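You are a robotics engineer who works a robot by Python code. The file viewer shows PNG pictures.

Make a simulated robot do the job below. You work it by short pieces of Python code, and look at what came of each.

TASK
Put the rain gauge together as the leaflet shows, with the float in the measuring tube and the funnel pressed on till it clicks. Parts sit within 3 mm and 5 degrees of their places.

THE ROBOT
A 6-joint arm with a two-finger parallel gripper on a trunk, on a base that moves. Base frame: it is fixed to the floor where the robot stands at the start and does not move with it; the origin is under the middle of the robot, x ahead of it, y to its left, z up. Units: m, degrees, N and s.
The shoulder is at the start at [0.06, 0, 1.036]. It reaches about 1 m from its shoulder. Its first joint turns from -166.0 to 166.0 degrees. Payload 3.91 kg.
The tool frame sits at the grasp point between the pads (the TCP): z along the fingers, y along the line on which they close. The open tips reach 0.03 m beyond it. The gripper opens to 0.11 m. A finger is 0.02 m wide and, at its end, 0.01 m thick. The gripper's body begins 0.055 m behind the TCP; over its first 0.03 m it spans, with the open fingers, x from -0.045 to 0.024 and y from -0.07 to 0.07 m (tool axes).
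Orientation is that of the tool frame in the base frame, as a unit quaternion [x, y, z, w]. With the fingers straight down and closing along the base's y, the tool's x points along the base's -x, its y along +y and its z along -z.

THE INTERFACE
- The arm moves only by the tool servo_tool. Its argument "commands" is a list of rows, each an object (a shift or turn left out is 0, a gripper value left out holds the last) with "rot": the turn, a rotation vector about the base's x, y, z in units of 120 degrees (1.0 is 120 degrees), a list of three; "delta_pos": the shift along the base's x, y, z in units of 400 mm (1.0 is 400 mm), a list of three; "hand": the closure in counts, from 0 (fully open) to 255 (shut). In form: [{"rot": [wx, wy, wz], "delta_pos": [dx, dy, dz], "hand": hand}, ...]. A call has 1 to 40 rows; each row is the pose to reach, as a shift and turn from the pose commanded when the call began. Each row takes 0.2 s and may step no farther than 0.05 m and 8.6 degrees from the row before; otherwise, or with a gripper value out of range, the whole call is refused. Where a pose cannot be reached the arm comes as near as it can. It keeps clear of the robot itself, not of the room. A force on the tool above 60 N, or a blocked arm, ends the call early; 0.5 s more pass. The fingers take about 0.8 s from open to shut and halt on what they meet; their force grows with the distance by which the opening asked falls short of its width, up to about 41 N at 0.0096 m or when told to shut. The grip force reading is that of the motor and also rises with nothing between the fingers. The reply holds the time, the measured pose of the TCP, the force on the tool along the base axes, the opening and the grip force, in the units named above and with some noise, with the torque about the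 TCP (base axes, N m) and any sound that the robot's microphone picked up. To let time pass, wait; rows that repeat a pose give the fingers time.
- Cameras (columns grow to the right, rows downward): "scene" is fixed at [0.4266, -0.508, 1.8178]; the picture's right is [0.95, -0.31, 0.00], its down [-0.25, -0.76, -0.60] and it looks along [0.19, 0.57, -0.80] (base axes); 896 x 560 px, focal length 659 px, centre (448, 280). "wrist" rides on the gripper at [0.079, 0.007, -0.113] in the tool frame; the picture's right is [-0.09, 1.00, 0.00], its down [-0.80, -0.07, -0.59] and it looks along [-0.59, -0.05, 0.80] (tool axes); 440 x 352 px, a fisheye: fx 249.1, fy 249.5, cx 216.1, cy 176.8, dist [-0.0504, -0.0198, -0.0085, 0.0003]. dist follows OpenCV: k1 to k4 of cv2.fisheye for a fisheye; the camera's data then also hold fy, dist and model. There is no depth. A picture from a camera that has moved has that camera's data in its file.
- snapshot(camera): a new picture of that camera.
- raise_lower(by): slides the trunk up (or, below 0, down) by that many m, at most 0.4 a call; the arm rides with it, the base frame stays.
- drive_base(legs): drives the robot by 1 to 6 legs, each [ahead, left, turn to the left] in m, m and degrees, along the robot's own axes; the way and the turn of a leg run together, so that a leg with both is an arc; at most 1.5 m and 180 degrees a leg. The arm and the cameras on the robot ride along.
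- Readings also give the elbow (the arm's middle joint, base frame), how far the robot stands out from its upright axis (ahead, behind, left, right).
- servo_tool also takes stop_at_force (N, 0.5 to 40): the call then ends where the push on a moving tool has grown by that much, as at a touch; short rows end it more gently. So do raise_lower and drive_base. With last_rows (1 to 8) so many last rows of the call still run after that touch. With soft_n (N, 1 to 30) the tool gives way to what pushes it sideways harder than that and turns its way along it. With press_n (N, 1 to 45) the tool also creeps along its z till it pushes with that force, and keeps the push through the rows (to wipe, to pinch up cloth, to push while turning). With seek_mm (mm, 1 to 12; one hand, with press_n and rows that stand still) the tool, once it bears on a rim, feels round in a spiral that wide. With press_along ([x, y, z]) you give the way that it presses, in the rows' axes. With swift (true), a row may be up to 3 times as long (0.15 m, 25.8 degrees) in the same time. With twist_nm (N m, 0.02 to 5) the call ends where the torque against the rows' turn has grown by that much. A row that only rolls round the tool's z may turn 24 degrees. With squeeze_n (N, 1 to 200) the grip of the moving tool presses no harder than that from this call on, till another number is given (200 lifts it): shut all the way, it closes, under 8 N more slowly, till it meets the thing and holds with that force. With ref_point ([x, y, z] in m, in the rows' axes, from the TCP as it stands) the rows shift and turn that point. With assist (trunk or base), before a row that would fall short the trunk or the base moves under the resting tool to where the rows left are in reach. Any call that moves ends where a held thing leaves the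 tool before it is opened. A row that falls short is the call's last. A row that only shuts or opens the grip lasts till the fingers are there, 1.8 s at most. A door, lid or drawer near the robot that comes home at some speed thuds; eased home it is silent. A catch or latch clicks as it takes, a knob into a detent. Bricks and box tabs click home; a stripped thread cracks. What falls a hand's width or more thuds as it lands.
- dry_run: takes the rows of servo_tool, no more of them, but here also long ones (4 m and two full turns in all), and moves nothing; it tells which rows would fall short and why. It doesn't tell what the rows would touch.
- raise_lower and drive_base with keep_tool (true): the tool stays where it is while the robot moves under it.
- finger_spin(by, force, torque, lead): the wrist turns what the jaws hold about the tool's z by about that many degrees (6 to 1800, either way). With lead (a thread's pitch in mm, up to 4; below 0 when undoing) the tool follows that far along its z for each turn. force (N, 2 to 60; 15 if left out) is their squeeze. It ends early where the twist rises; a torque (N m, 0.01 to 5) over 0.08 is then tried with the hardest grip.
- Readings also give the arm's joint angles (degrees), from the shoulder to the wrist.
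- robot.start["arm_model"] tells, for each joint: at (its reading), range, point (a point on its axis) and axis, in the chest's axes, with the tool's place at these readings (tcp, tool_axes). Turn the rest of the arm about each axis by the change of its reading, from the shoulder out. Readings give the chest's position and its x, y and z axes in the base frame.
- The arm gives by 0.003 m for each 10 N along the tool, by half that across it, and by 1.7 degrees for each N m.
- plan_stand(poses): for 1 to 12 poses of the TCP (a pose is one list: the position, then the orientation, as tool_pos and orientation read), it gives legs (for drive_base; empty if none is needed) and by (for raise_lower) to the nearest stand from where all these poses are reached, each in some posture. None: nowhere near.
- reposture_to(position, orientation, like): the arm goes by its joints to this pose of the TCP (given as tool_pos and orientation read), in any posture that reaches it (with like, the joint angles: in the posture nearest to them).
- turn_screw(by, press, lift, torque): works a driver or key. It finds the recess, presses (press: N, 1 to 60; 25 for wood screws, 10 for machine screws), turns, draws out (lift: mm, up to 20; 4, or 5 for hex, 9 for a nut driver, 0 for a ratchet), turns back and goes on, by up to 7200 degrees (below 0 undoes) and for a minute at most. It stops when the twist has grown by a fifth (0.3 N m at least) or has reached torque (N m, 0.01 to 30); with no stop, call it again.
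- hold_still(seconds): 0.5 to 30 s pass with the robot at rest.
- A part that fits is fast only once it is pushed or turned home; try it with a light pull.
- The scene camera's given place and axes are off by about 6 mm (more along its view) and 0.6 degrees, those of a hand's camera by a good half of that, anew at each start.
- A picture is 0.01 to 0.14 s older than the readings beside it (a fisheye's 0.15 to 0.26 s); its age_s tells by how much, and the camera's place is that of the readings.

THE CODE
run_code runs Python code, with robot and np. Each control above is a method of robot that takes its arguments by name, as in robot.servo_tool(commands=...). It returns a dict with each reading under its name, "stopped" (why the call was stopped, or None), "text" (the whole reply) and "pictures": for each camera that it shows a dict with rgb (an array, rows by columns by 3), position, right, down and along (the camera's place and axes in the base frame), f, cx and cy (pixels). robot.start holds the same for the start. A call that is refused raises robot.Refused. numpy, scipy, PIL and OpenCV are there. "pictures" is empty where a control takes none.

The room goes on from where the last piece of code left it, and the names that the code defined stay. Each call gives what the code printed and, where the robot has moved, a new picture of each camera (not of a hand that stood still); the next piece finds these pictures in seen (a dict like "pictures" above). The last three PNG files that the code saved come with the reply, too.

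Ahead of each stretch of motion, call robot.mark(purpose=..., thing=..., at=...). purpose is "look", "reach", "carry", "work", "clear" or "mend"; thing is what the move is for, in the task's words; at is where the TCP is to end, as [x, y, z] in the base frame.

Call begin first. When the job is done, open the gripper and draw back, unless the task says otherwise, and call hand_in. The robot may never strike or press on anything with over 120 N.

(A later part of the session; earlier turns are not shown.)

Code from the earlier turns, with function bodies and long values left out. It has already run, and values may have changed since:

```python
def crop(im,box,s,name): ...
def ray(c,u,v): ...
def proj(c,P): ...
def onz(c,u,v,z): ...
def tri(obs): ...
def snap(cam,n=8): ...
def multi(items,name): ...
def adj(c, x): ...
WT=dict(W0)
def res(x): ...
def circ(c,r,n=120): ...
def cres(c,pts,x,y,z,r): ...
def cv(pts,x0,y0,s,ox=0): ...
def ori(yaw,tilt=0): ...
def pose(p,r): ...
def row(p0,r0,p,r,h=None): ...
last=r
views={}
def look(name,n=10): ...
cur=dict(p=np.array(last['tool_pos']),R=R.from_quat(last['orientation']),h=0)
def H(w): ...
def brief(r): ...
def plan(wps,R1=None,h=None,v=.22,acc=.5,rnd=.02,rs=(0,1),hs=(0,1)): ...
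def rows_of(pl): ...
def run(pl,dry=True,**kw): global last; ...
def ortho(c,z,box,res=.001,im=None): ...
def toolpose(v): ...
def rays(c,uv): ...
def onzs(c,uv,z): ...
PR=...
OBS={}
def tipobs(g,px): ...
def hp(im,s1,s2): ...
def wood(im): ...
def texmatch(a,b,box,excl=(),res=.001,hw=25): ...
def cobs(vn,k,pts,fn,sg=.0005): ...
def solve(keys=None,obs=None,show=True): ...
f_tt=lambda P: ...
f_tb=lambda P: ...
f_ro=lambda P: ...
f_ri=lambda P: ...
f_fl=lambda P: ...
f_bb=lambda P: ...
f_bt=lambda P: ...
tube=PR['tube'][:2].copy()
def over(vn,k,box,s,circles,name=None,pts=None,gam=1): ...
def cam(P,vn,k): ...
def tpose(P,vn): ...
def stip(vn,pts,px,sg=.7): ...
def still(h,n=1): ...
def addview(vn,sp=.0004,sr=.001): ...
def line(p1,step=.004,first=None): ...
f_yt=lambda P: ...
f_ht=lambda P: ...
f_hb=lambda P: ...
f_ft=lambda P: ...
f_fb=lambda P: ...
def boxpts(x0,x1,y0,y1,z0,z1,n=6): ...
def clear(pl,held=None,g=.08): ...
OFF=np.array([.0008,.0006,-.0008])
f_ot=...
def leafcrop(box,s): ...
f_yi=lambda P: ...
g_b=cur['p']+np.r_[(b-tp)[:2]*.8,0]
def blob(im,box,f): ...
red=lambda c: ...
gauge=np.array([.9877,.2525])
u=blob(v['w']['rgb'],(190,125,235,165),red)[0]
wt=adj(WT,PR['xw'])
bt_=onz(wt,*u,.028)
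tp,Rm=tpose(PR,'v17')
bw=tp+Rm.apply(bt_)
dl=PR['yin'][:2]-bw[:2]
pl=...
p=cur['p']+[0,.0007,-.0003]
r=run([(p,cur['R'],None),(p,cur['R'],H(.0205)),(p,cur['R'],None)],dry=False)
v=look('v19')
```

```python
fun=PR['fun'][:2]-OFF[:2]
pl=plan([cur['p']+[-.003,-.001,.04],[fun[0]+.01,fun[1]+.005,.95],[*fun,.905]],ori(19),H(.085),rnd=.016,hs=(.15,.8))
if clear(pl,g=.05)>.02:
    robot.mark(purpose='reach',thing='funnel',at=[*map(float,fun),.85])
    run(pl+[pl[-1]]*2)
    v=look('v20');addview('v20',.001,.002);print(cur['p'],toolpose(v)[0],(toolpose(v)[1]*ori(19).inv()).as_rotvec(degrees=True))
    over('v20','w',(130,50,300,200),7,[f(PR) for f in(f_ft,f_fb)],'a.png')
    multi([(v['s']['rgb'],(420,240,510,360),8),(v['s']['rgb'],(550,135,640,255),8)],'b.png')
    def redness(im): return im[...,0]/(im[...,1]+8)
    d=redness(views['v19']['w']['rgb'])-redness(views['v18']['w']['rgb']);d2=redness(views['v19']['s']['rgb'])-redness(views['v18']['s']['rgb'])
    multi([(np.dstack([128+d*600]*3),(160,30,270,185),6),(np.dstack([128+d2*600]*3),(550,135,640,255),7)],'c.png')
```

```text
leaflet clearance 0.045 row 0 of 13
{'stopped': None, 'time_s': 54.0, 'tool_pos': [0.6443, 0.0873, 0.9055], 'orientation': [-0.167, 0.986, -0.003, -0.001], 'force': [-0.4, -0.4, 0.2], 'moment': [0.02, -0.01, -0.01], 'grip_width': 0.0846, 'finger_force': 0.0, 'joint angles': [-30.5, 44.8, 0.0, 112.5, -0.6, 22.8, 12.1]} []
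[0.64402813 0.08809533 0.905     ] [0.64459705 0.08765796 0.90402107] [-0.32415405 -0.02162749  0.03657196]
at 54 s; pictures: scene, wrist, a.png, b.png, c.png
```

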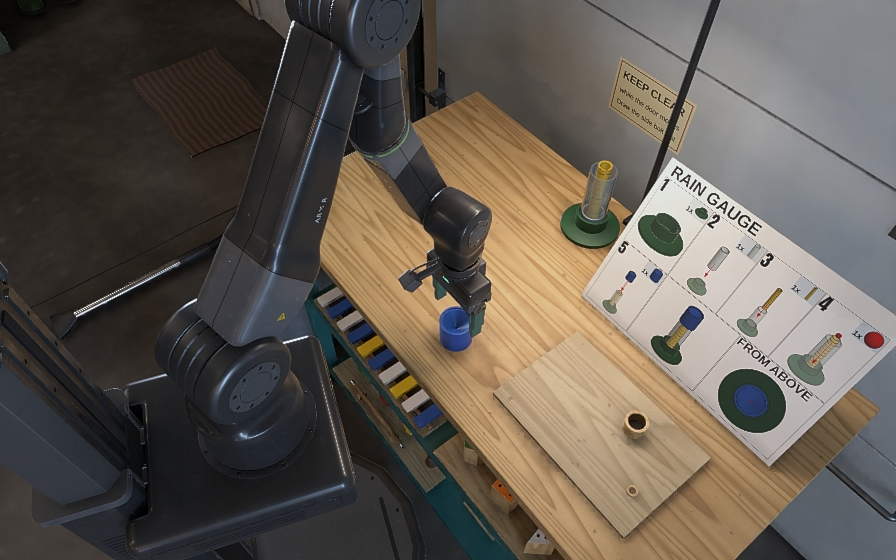

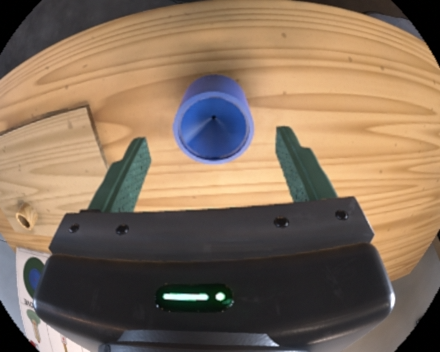

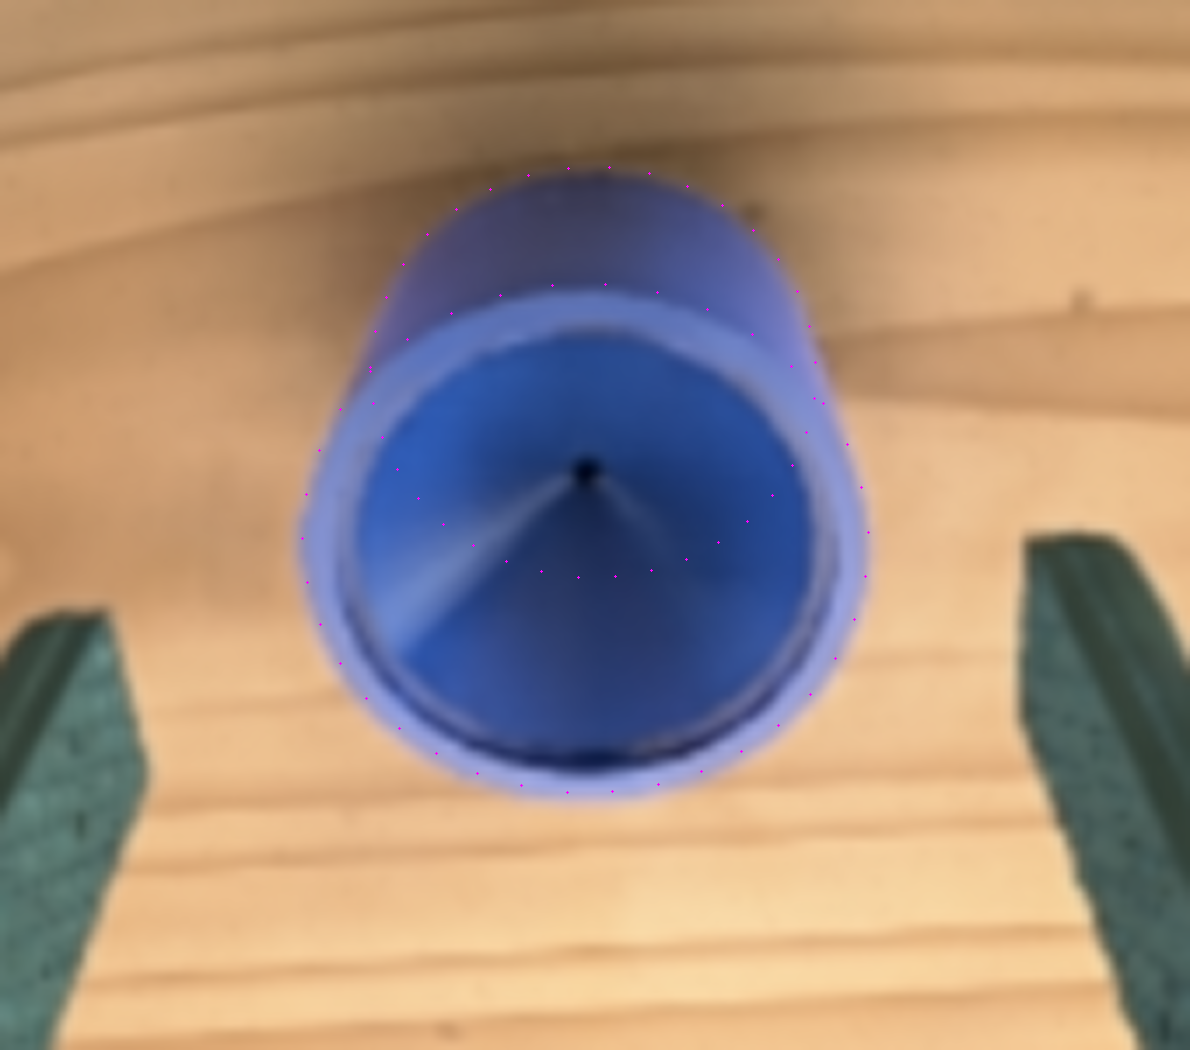

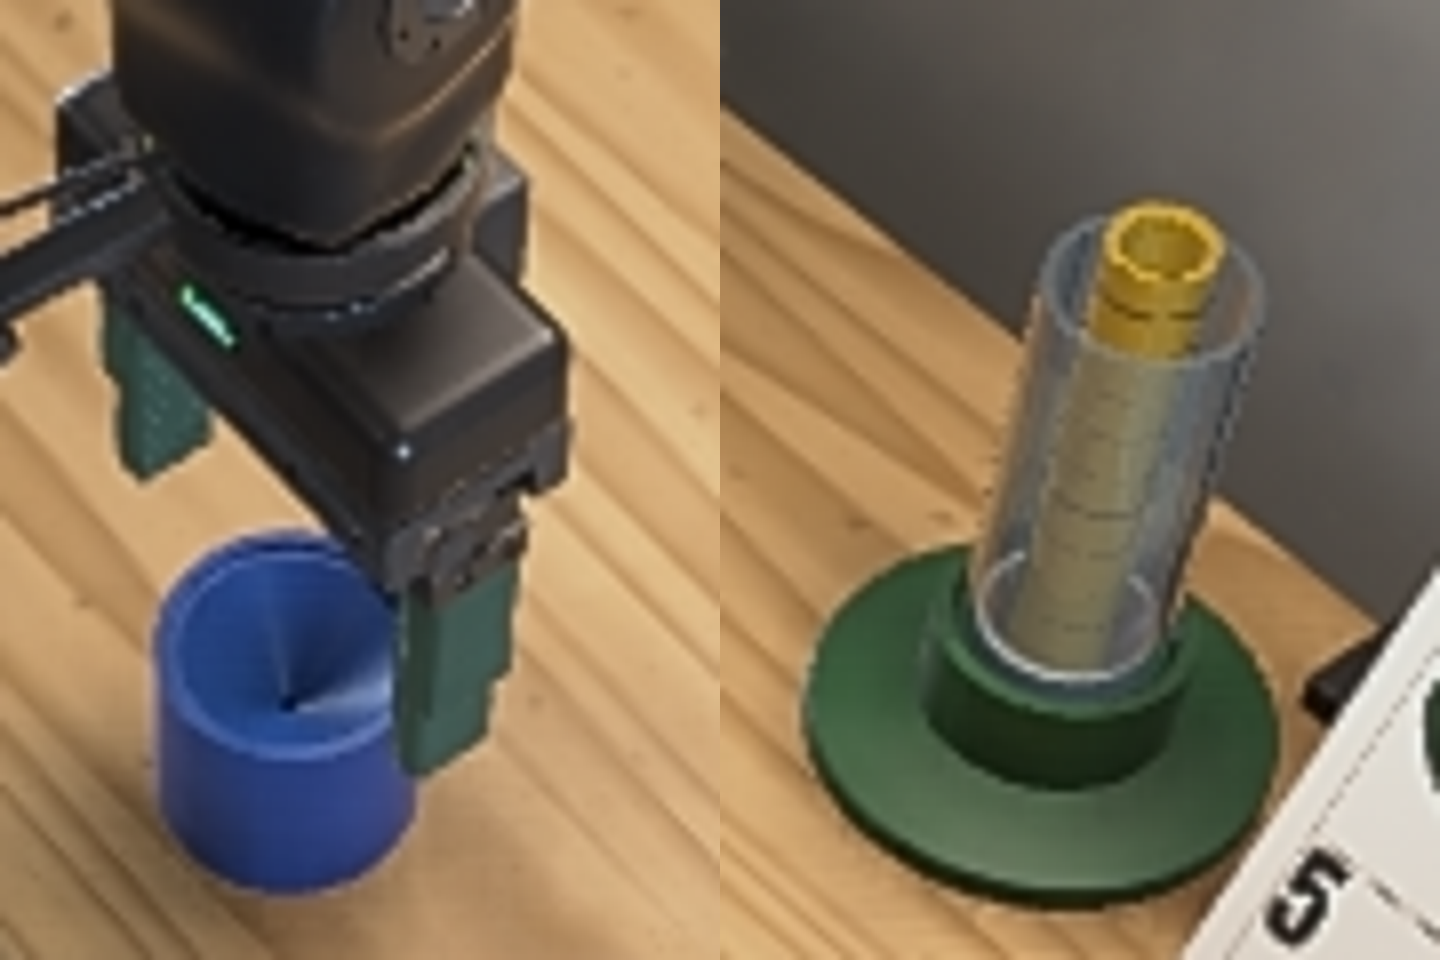

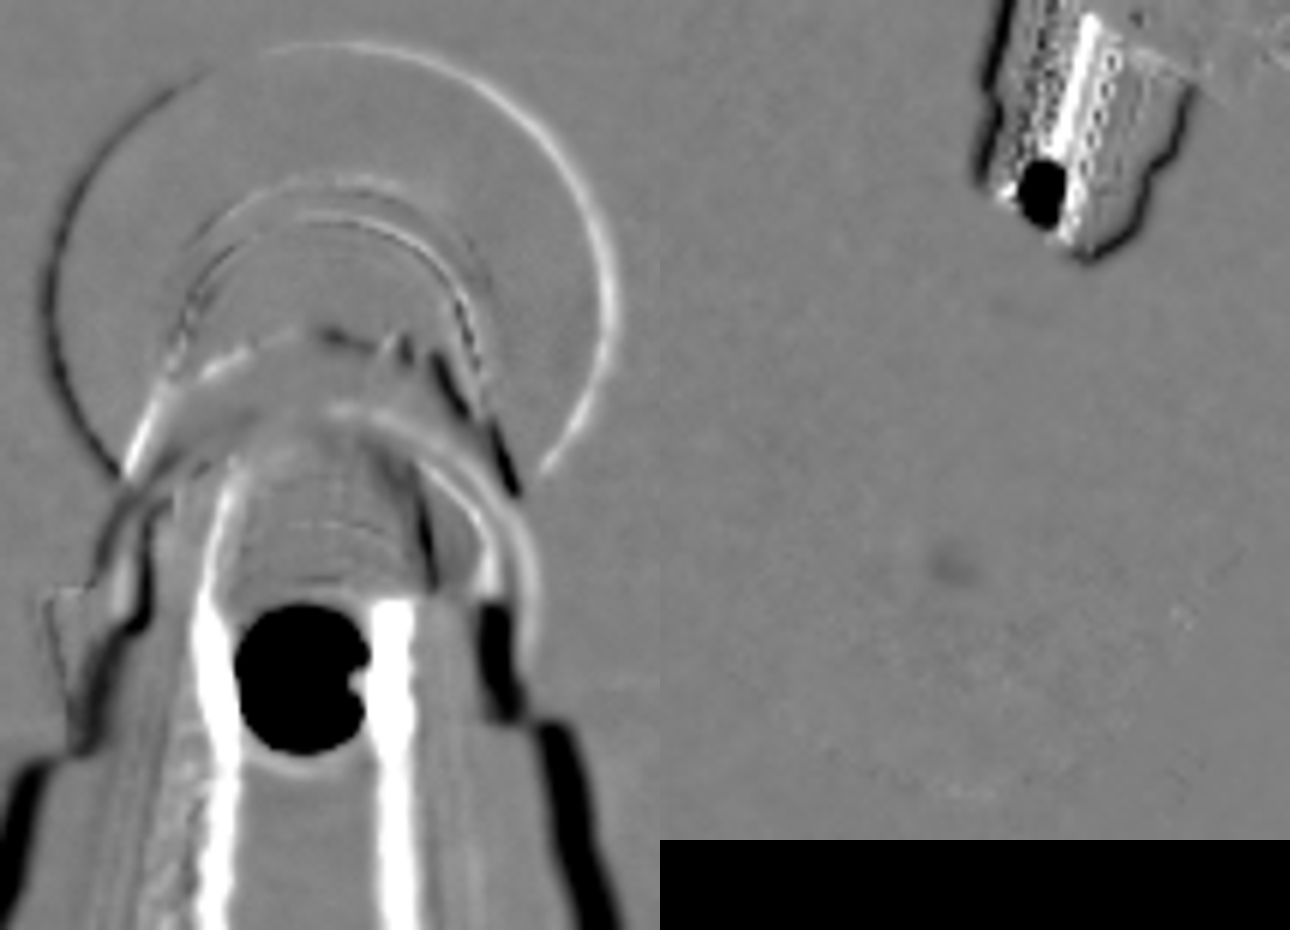

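```python
print('float would show at',proj(cam(PR,'v20','s'),[*PR['yin'][:2],.829]))
OBS['w20_ft']=cobs('v20','w',cv([(585,289),(871,545),(590,802),(298,540),(385,360),(787,365),(790,722),(382,722)],130,50,7),f_ft,.0004)
OBS['w20_fb']=cobs('v20','w',cv([(595,171),(480,198),(715,203)],130,50,7),f_fb,.0005)
for it in range(2):
    OBS['tex20']=texmatch(('v0','s'),('v20','w'),(.5,.9,-.2,.5),[(*tube,.032,.145),(*PR['fun'][:2],.035,.06)])
    solve(show=False)
tp,Rm=tpose(PR,'v20');print(PR['fun'],tp,PR['d_v20'],{k:np.round(OBS[k](PR),1) for k in('w20_ft','w20_fb')})
g_f=np.r_[cur['p'][:2]+.8*(PR['fun'][:2]-tp[:2]),.850];print(g_f)
robot.mark(purpose='reach',thing='funnel',at=[float(x) for x in g_f])
pl=plan([g_f+[0,0,.035],g_f],h=H(.071),v=.1,rnd=.006,hs=(.4,1))
run(pl+[(g_f,cur['R'],None)]+[(g_f,cur['R'],255)]*2,squeeze_n=40)
v=look('v21');addview('v21',.001,.002);print(cur['p'],toolpose(v)[0],(toolpose(v)[1]*ori(19).inv()).as_rotvec(degrees=True))
over('v21','w',(130,70,300,220),7,[f(PR) for f in(f_ft,f_fb)],'a.png');
```

```text
float would show at [[592.0511627  216.40310213]]
('v0', 's') ('v20', 'w') 93 patches
('v0', 's') ('v20', 'w') 92 patches
[0.64475432 0.08850887 0.05582841 0.02983946] [0.64388043 0.08733774 0.90438684] [-0.00071663 -0.00032022  0.00036576  0.00045062  0.00035268 -0.00117316] {'w20_ft': array([ 0.2,  0.5,  0.5,  0.7,  0.5,  0.4, -0.3, -0.2]), 'w20_fb': array([-0.1,  0.1,  0.4])}
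[0.64472725 0.08903224 0.85      ]
{'stopped': None, 'time_s': 56.3, 'tool_pos': [0.6435, 0.0882, 0.8492], 'orientation': [-0.166, 0.986, 0.0, -0.003], 'force': [-0.3, 0.0, -0.1], 'moment': [-0.04, 0.02, 0.02], 'grip_width': 0.0579, 'finger_force': 41.1, 'joint angles': [-30.5, 53.7, 0.0, 111.2, 0.1, 15.4, 11.4]} []
[0.64472725 0.08903224 0.85      ] [0.64520978 0.08759413 0.84981638] [-0.17799843  0.16816571  0.07262401]
at 56 s; pictures: scene, wrist, a.png
```

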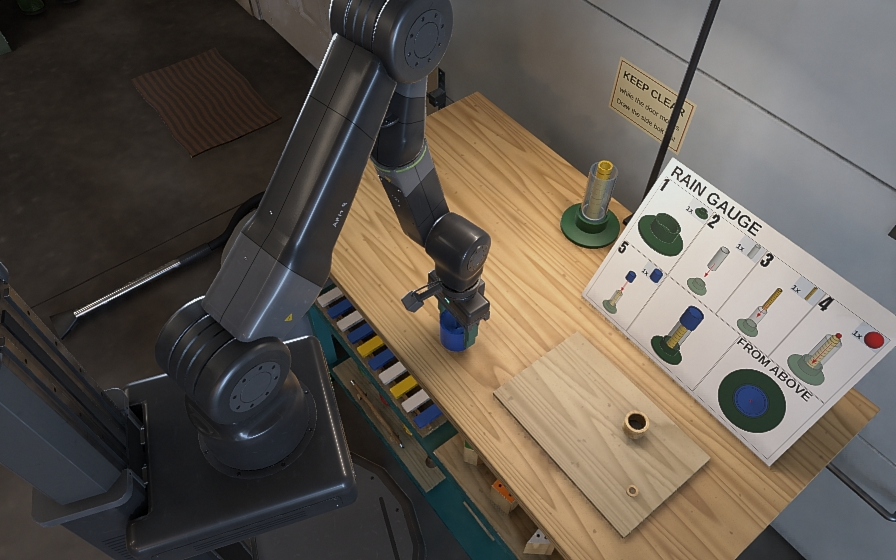

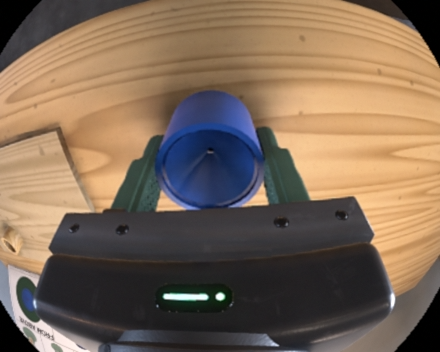

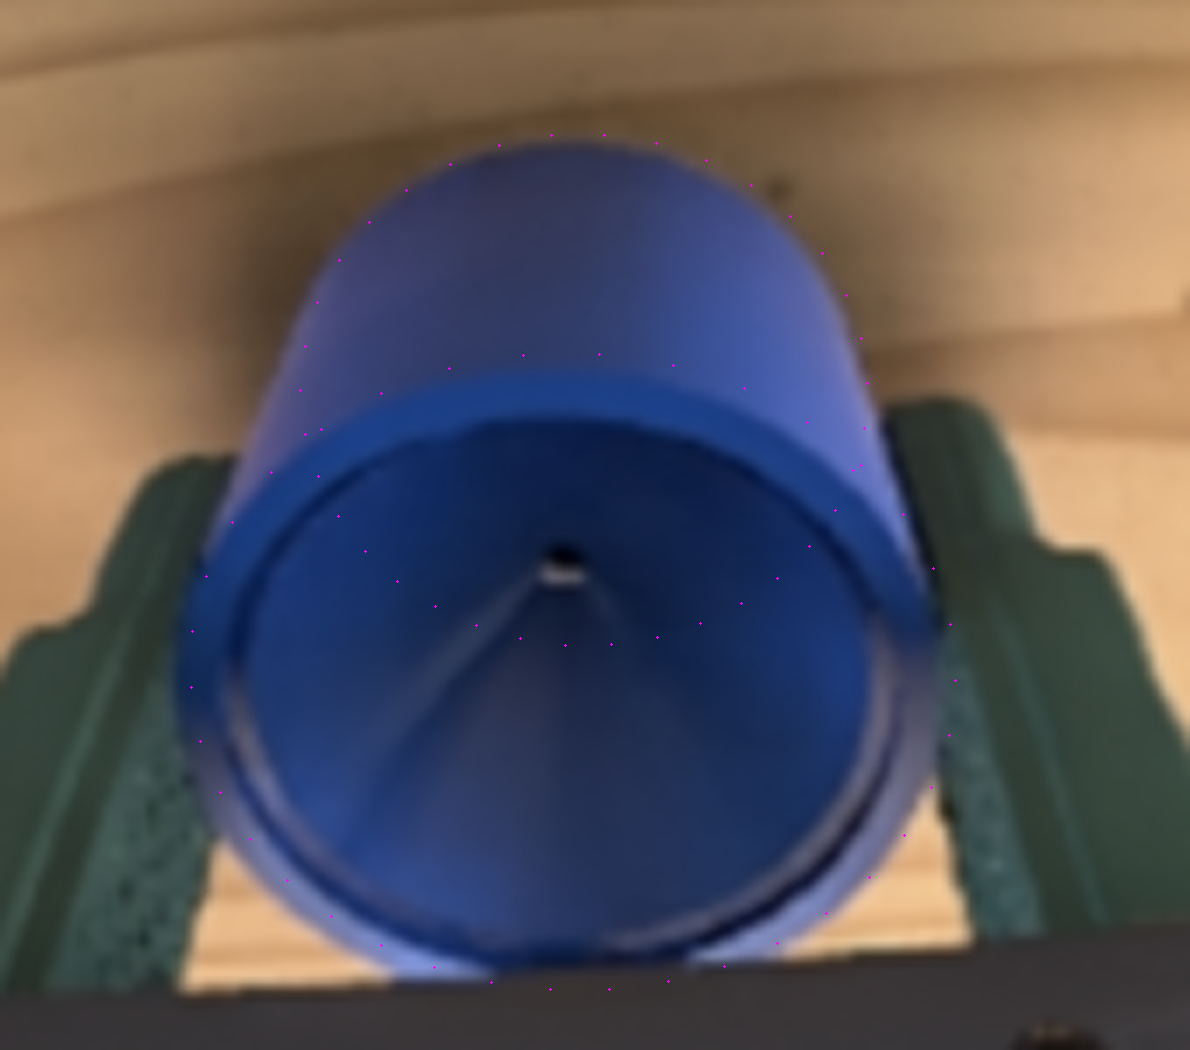

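```python
gauge=np.array([.9868,.2516])
pl=plan([g_f+[0,0,.06],[.90,.21,1.052],[*gauge,1.052],[*gauge,1.012]],v=.2,acc=.3,rnd=.014)
if clear(pl,boxpts(-.03,.03,-.03,.03,0,.055),g=.06)>.02:
    robot.mark(purpose='carry',thing='funnel onto the outer tube',at=[*map(float,gauge),.99])
    run(pl+[pl[-1]]*3)
    v=look('v22');addview('v22',.001,.002);print(cur['p'],toolpose(v)[0],(toolpose(v)[1]*ori(19).inv()).as_rotvec(degrees=True))
    for it in range(2):
        OBS['tex22']=texmatch(('v0','s'),('v22','w'),(.75,1.1,-.2,.7),[(*tube,.032,.145),(*PR['base'][:2],.04,.2)])
        OBS['tex17_22']=texmatch(('v17','w'),('v22','w'),(.75,1.15,-.2,.7),[(*PR['base'][:2],.04,.2)])
        solve(['d_v22'],['tex22','tex17_22','pd_v22'],show=it==1)
    tp,Rm=tpose(PR,'v22');print(tp,(Rm*ori(19).inv()).as_rotvec(degrees=True));fb=tp+Rm.apply([0,0,.053]);ft=tp+Rm.apply([0,0,-.003])
    over('v22','w',(145,25,280,215),7,[f(PR) for f in(f_ot,f_bt)]+[(*fb,.0298),(*ft,.0298)],'a.png',gam=.8)
    over('v22','s',(570,125,650,215),12,[f(PR) for f in(f_ot,)]+[(*fb,.0298),(*ft,.0298)],'b.png',gam=.8);
```

```text
leaflet clearance 0.045 row 15 of 16
{'stopped': None, 'time_s': 61.0, 'tool_pos': [0.9862, 0.2512, 1.0126], 'orientation': [-0.166, 0.986, -0.001, -0.003], 'force': [-0.7, -0.1, -1.5], 'moment': [0.0, 0.0, 0.0], 'grip_width': 0.0579, 'finger_force': 41.5, 'joint angles': [-27.9, 70.9, 0.0, 25.6, 0.0, 83.7, 8.9]} []
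[0.9868 0.2516 1.012 ] [0.9877806  0.25196057 1.012008  ] [-0.10363252  0.1931822   0.0121442 ]
('v0', 's') ('v22', 'w') 80 patches
('v17', 'w') ('v22', 'w') 105 patches
('v0', 's') ('v22', 'w') 80 patches
('v17', 'w') ('v22', 'w') 105 patches
d_v22 [0.0, 0.0, -0.0021, -0.0, 0.001, -0.0008] +- [0.4, 0.4, 0.4, 1.4, 1.6, 0.4]
{'tex22': 0.13, 'tex17_22': 0.45, 'pd_v22': 0.89}
[0.98778175 0.25198755 1.00992469] [-0.10390751  0.25144964 -0.0337619 ]
at 61 s; pictures: scene, wrist, a.png, b.png
```

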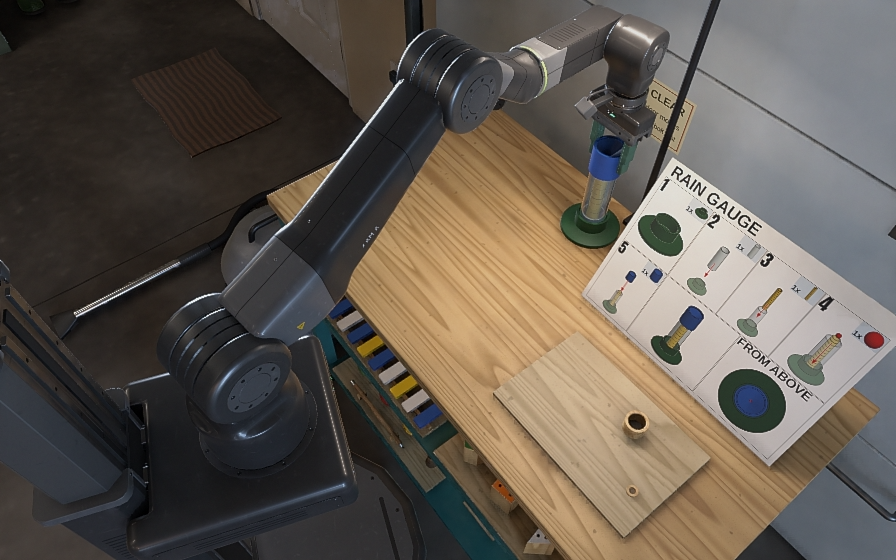

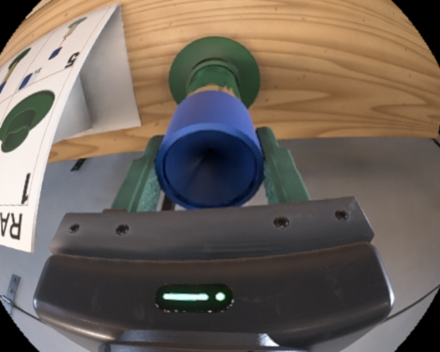

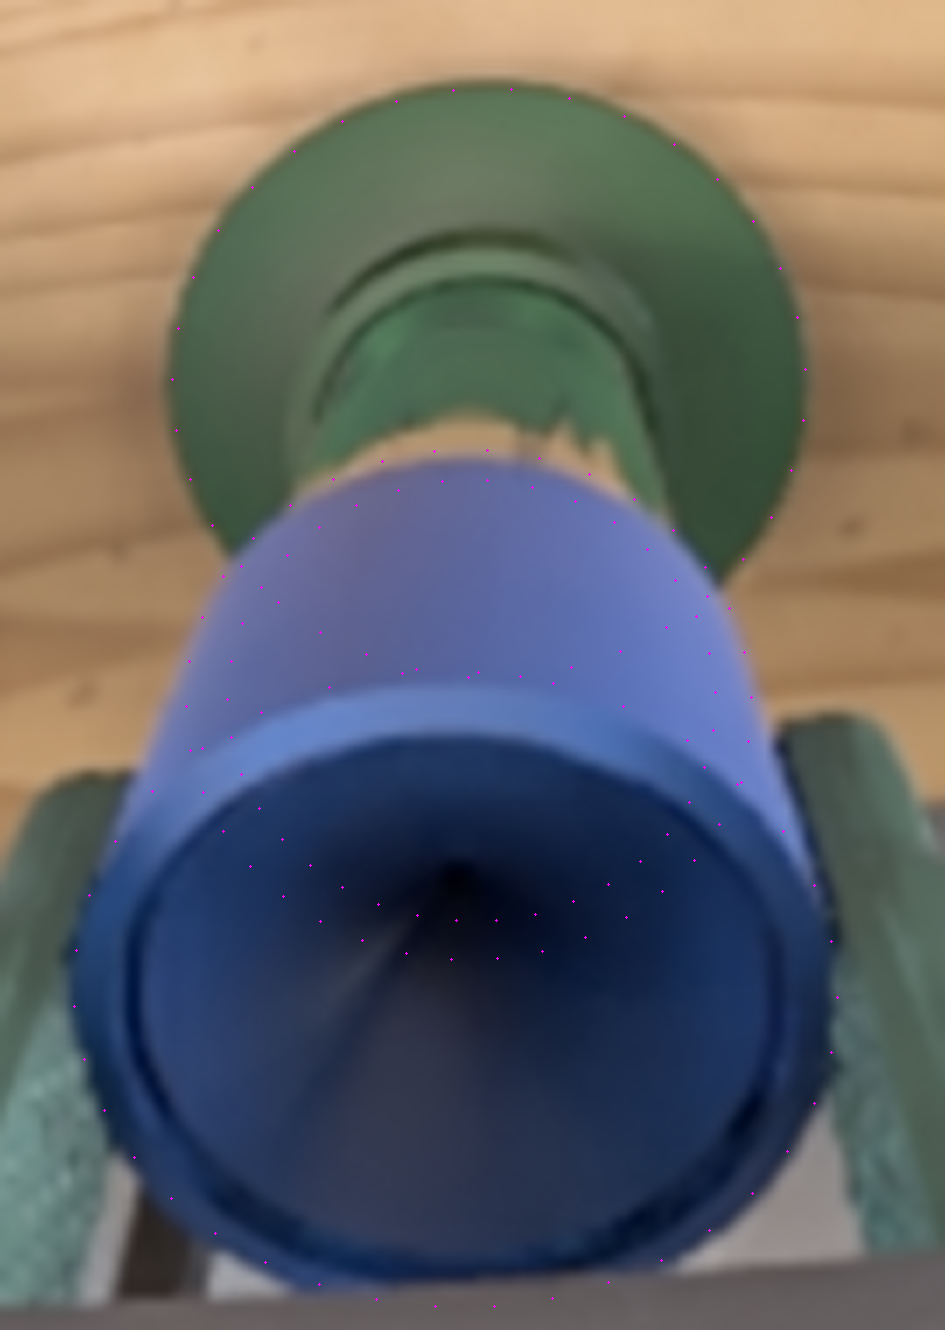

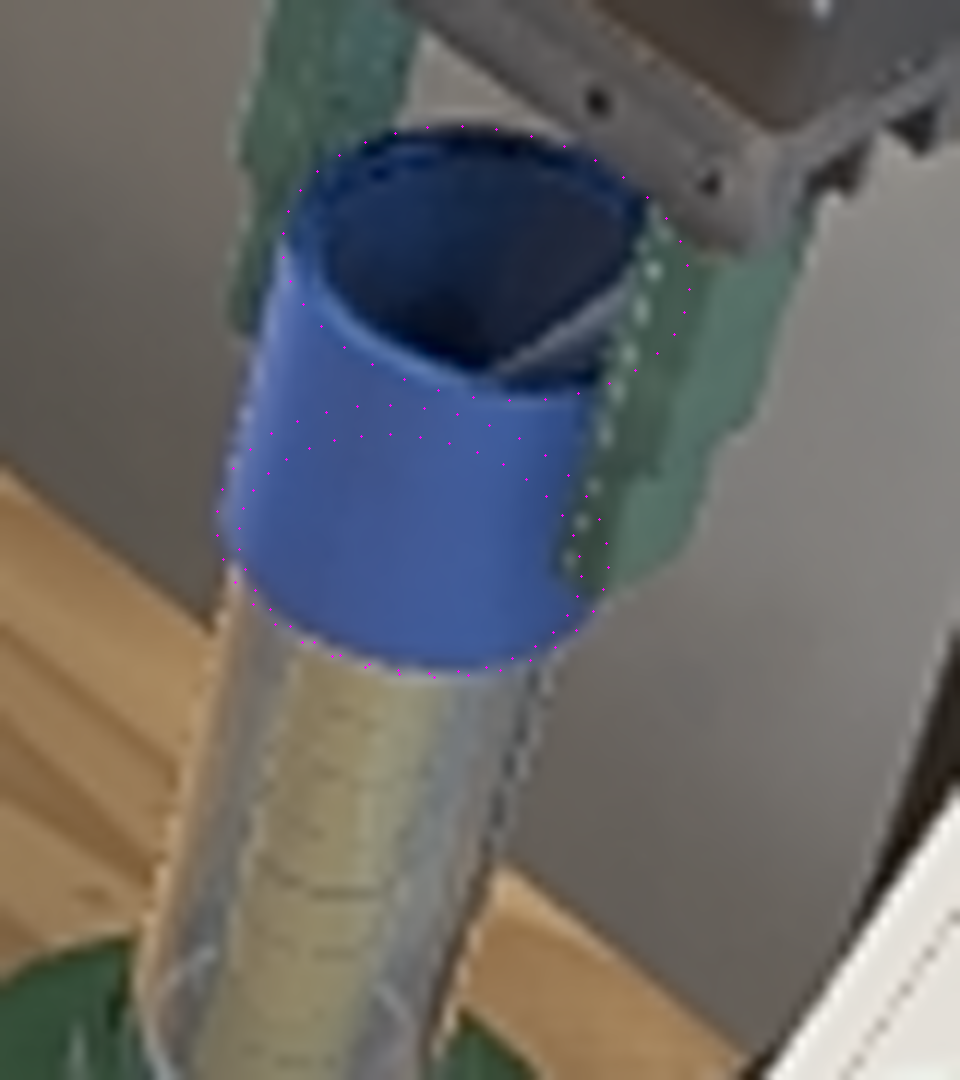

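```python
a=cur['p']+[.0002,.0004,-.002]
r=run(line([a[0],a[1],.990],step=.002,first=a),stop_at_force=5);print(r['text'])
v=look('v23');addview('v23',.001,.002);print(toolpose(v)[0])
multi([(v['w']['rgb'],(145,25,280,215),5)]+[(views[k]['s']['rgb'],(575,125,640,215),10) for k in('v22','v23')],'a.png')
```

```text
{'stopped': "stopped in row 10: the force on the tool changed by as much as was asked; the commanded pose now lies on the row's line, as far along as the tool got", 'time_s': 63.5, 'tool_pos': [0.9867, 0.2528, 0.9984], 'orientation': [-0.166, 0.986, 0.0, -0.001], 'force': [1.6, 0.7, 0.5], 'moment': [0.07, -0.08, 0.02], 'grip_width': 0.0579, 'finger_force': 40.9, 'joint angles': [-27.9, 71.5, 0.0, 26.3, 0.0, 82.1, 8.9]} ['heard: snap']
time_s: 63.5
tool_pos: [0.9867, 0.2528, 0.9984]
orientation: [-0.166, 0.986, 0.0, -0.001]
force: [1.6, 0.7, 0.5]
moment: [0.07, -0.08, 0.02]
grip_width: 0.0579
finger_force: 40.9
joint angles: [-27.9, 71.5, 0.0, 26.3, 0.0, 82.1, 8.9]
elbow: [0.6457, 0.1429, 1.3038]
joints allow a turn about the tool's z of: [160.0, -180.0]
trunk travel left (down, up): [-0.536, 0.004]
robot x, y, heading: [0.2403, -0.043, 0.0]
stands out: [0.797, 0.28, 0.398, 0.28]
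chest position: [0.242, -0.0385, 1.1202]
chest axes: [[1.0, 0.0014, -0.002], [-0.0015, 1.0, -0.0012], [0.002, 0.0012, 1.0]]
heard: snap
stopped in row 10: the force on the tool changed by as much as was asked; the commanded pose now lies on the row's line, as far along as the tool got
[0.98702847 0.25265513 0.9978078 ]
at 64 s; pictures: scene, wrist, a.png
```

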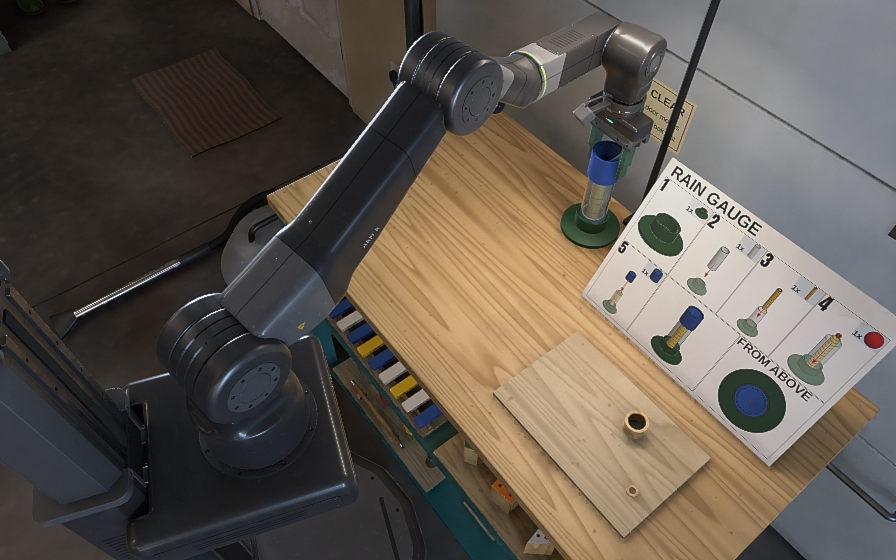

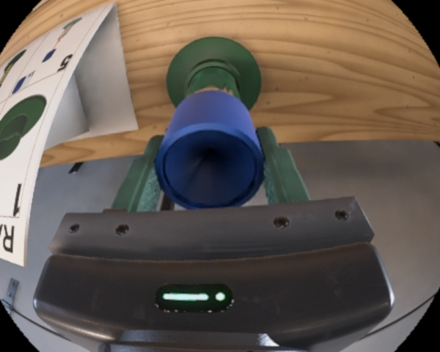

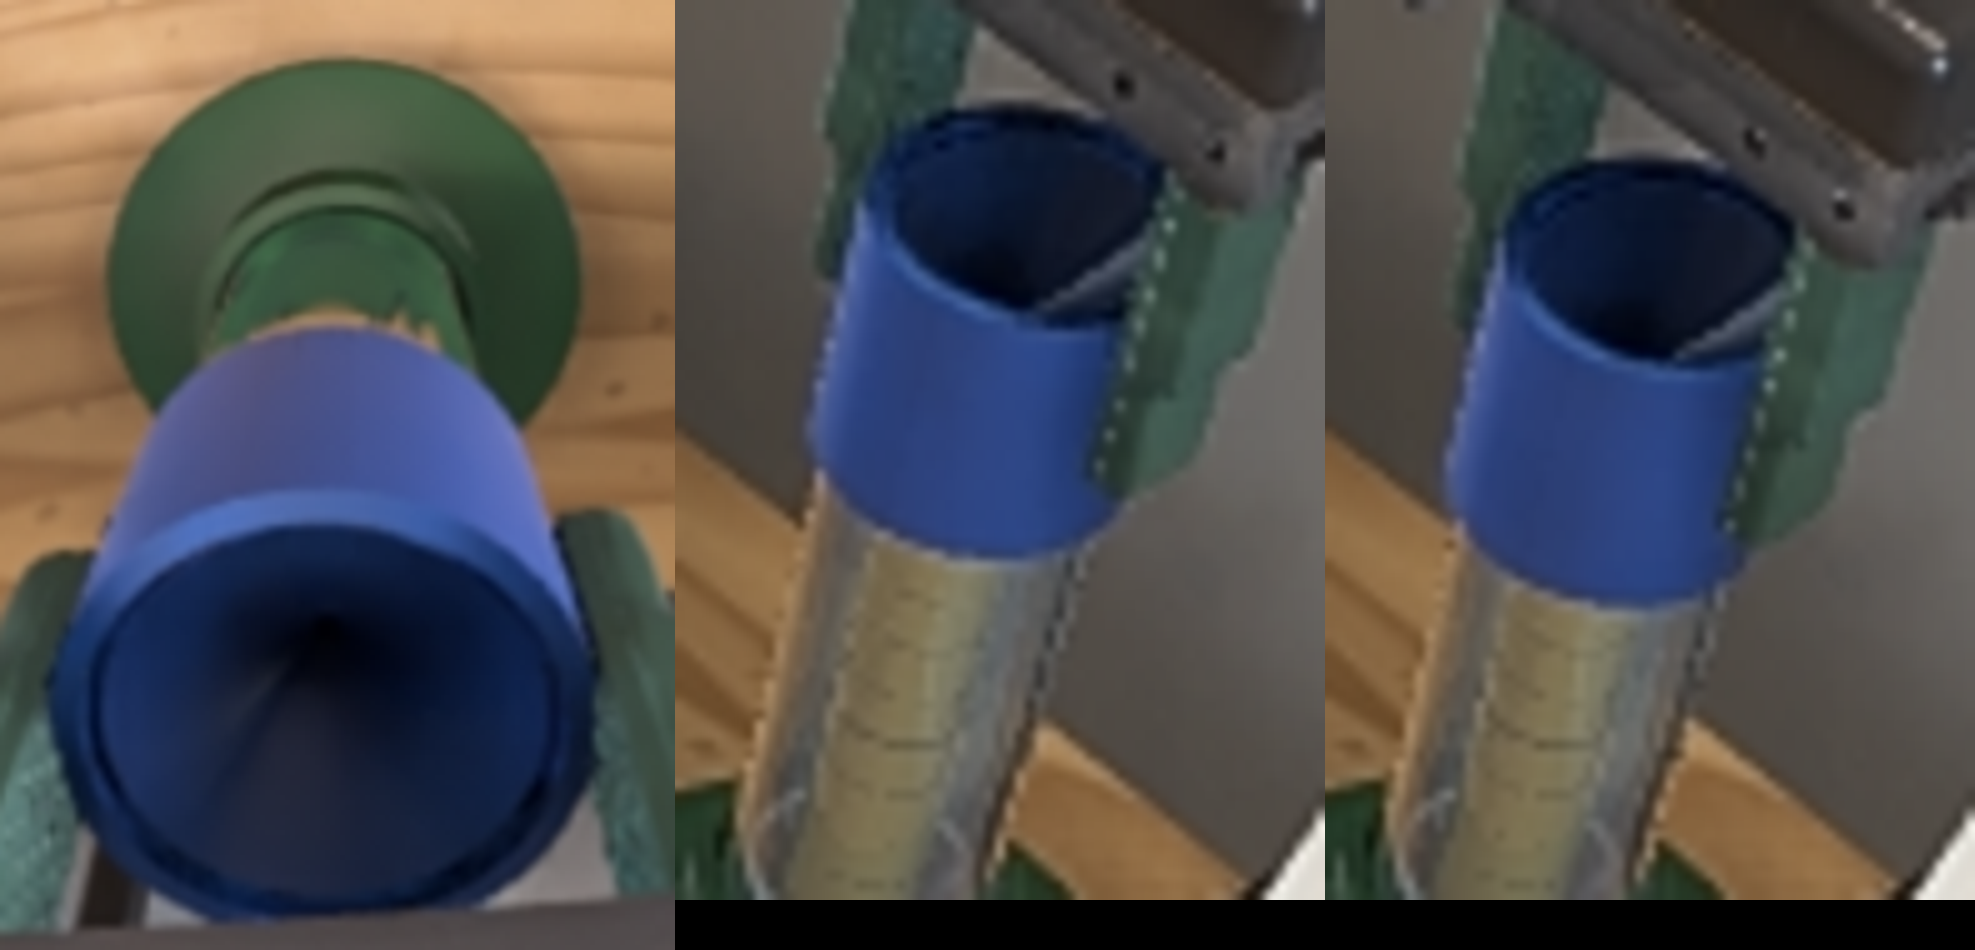

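```python
robot.mark(purpose='work',thing='press the funnel on till it clicks',at=[.9868,.2522,.998])
r=run(still(None,6),dry=False,press_n=22)
v=look('v24');print(toolpose(v)[0])
zs=.5*(last['tool_pos'][2]+toolpose(v)[0][2]+.0006);fz=last['force'][2]
if not r['stopped'] and zs>.995:
    cur['p']=np.array([.987,.252,zs-.0005*fz]);cur['R']=ori(19)
    robot.mark(purpose='work',thing='light pull to check the funnel',at=[.987,.252,float(zs+.005)])
    pl=line([.987,.252,zs+.005],step=.005)
    r=run(pl+[pl[-1]]*3,dry=False);print(r['text'])
    v=look('v25');print(toolpose(v)[0])
    multi([(views[k]['s']['rgb'],(555,130,635,255),9) for k in('v24','v25')],'a.png')
    d=(views['v25']['s']['rgb']-views['v24']['s']['rgb']).mean(2)
    multi([(np.dstack([128+d*4]*3),(555,130,635,255),8)]+[(views[k]['w']['rgb'],(160,25,270,215),5) for k in('v24','v25')],'b.png')
```

```text
{'stopped': None, 'time_s': 64.8, 'tool_pos': [0.9866, 0.2525, 0.9982], 'orientation': [-0.166, 0.986, 0.001, 0.0], 'force': [-0.5, 1.4, 20.4], 'moment': [0.02, 0.18, 0.01], 'grip_width': 0.0579, 'finger_force': 41.0, 'joint angles': [-27.9, 72.0, 0.0, 25.7, 0.1, 82.4, 8.9]} []
[0.98696059 0.25244181 0.99772911]
{'stopped': None, 'time_s': 66.3, 'tool_pos': [0.9873, 0.2515, 1.0006], 'orientation': [-0.166, 0.986, 0.001, -0.001], 'force': [-0.3, -0.1, -2.4], 'moment': [0.15, -0.09, -0.01], 'grip_width': 0.0579, 'finger_force': 40.6, 'joint angles': [-27.9, 71.3, 0.0, 26.4, 0.2, 82.3, 8.9]} []
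time_s: 66.3
tool_pos: [0.9873, 0.2515, 1.0006]
orientation: [-0.166, 0.986, 0.001, -0.001]
force: [-0.3, -0.1, -2.4]
mean force: [0.32, 0.91, -1.89]
moment: [0.15, -0.09, -0.01]
grip_width: 0.0579
finger_force: 40.6
joint angles: [-27.9, 71.3, 0.0, 26.4, 0.2, 82.3, 8.9]
elbow: [0.6472, 0.14, 1.3062]
joints allow a turn about the tool's z of: [160.0, -180.0]
trunk travel left (down, up): [-0.536, 0.004]
robot x, y, heading: [0.2404, -0.043, 0.0]
stands out: [0.797, 0.28, 0.397, 0.28]
chest position: [0.2419, -0.0376, 1.12]
chest axes: [[1.0, 0.0015, -0.0022], [-0.0015, 1.0, -0.0014], [0.0022, 0.0014, 1.0]]
[0.98752235 0.25215232 0.99995297]
at 66 s; pictures: scene, wrist, a.png, b.png
```

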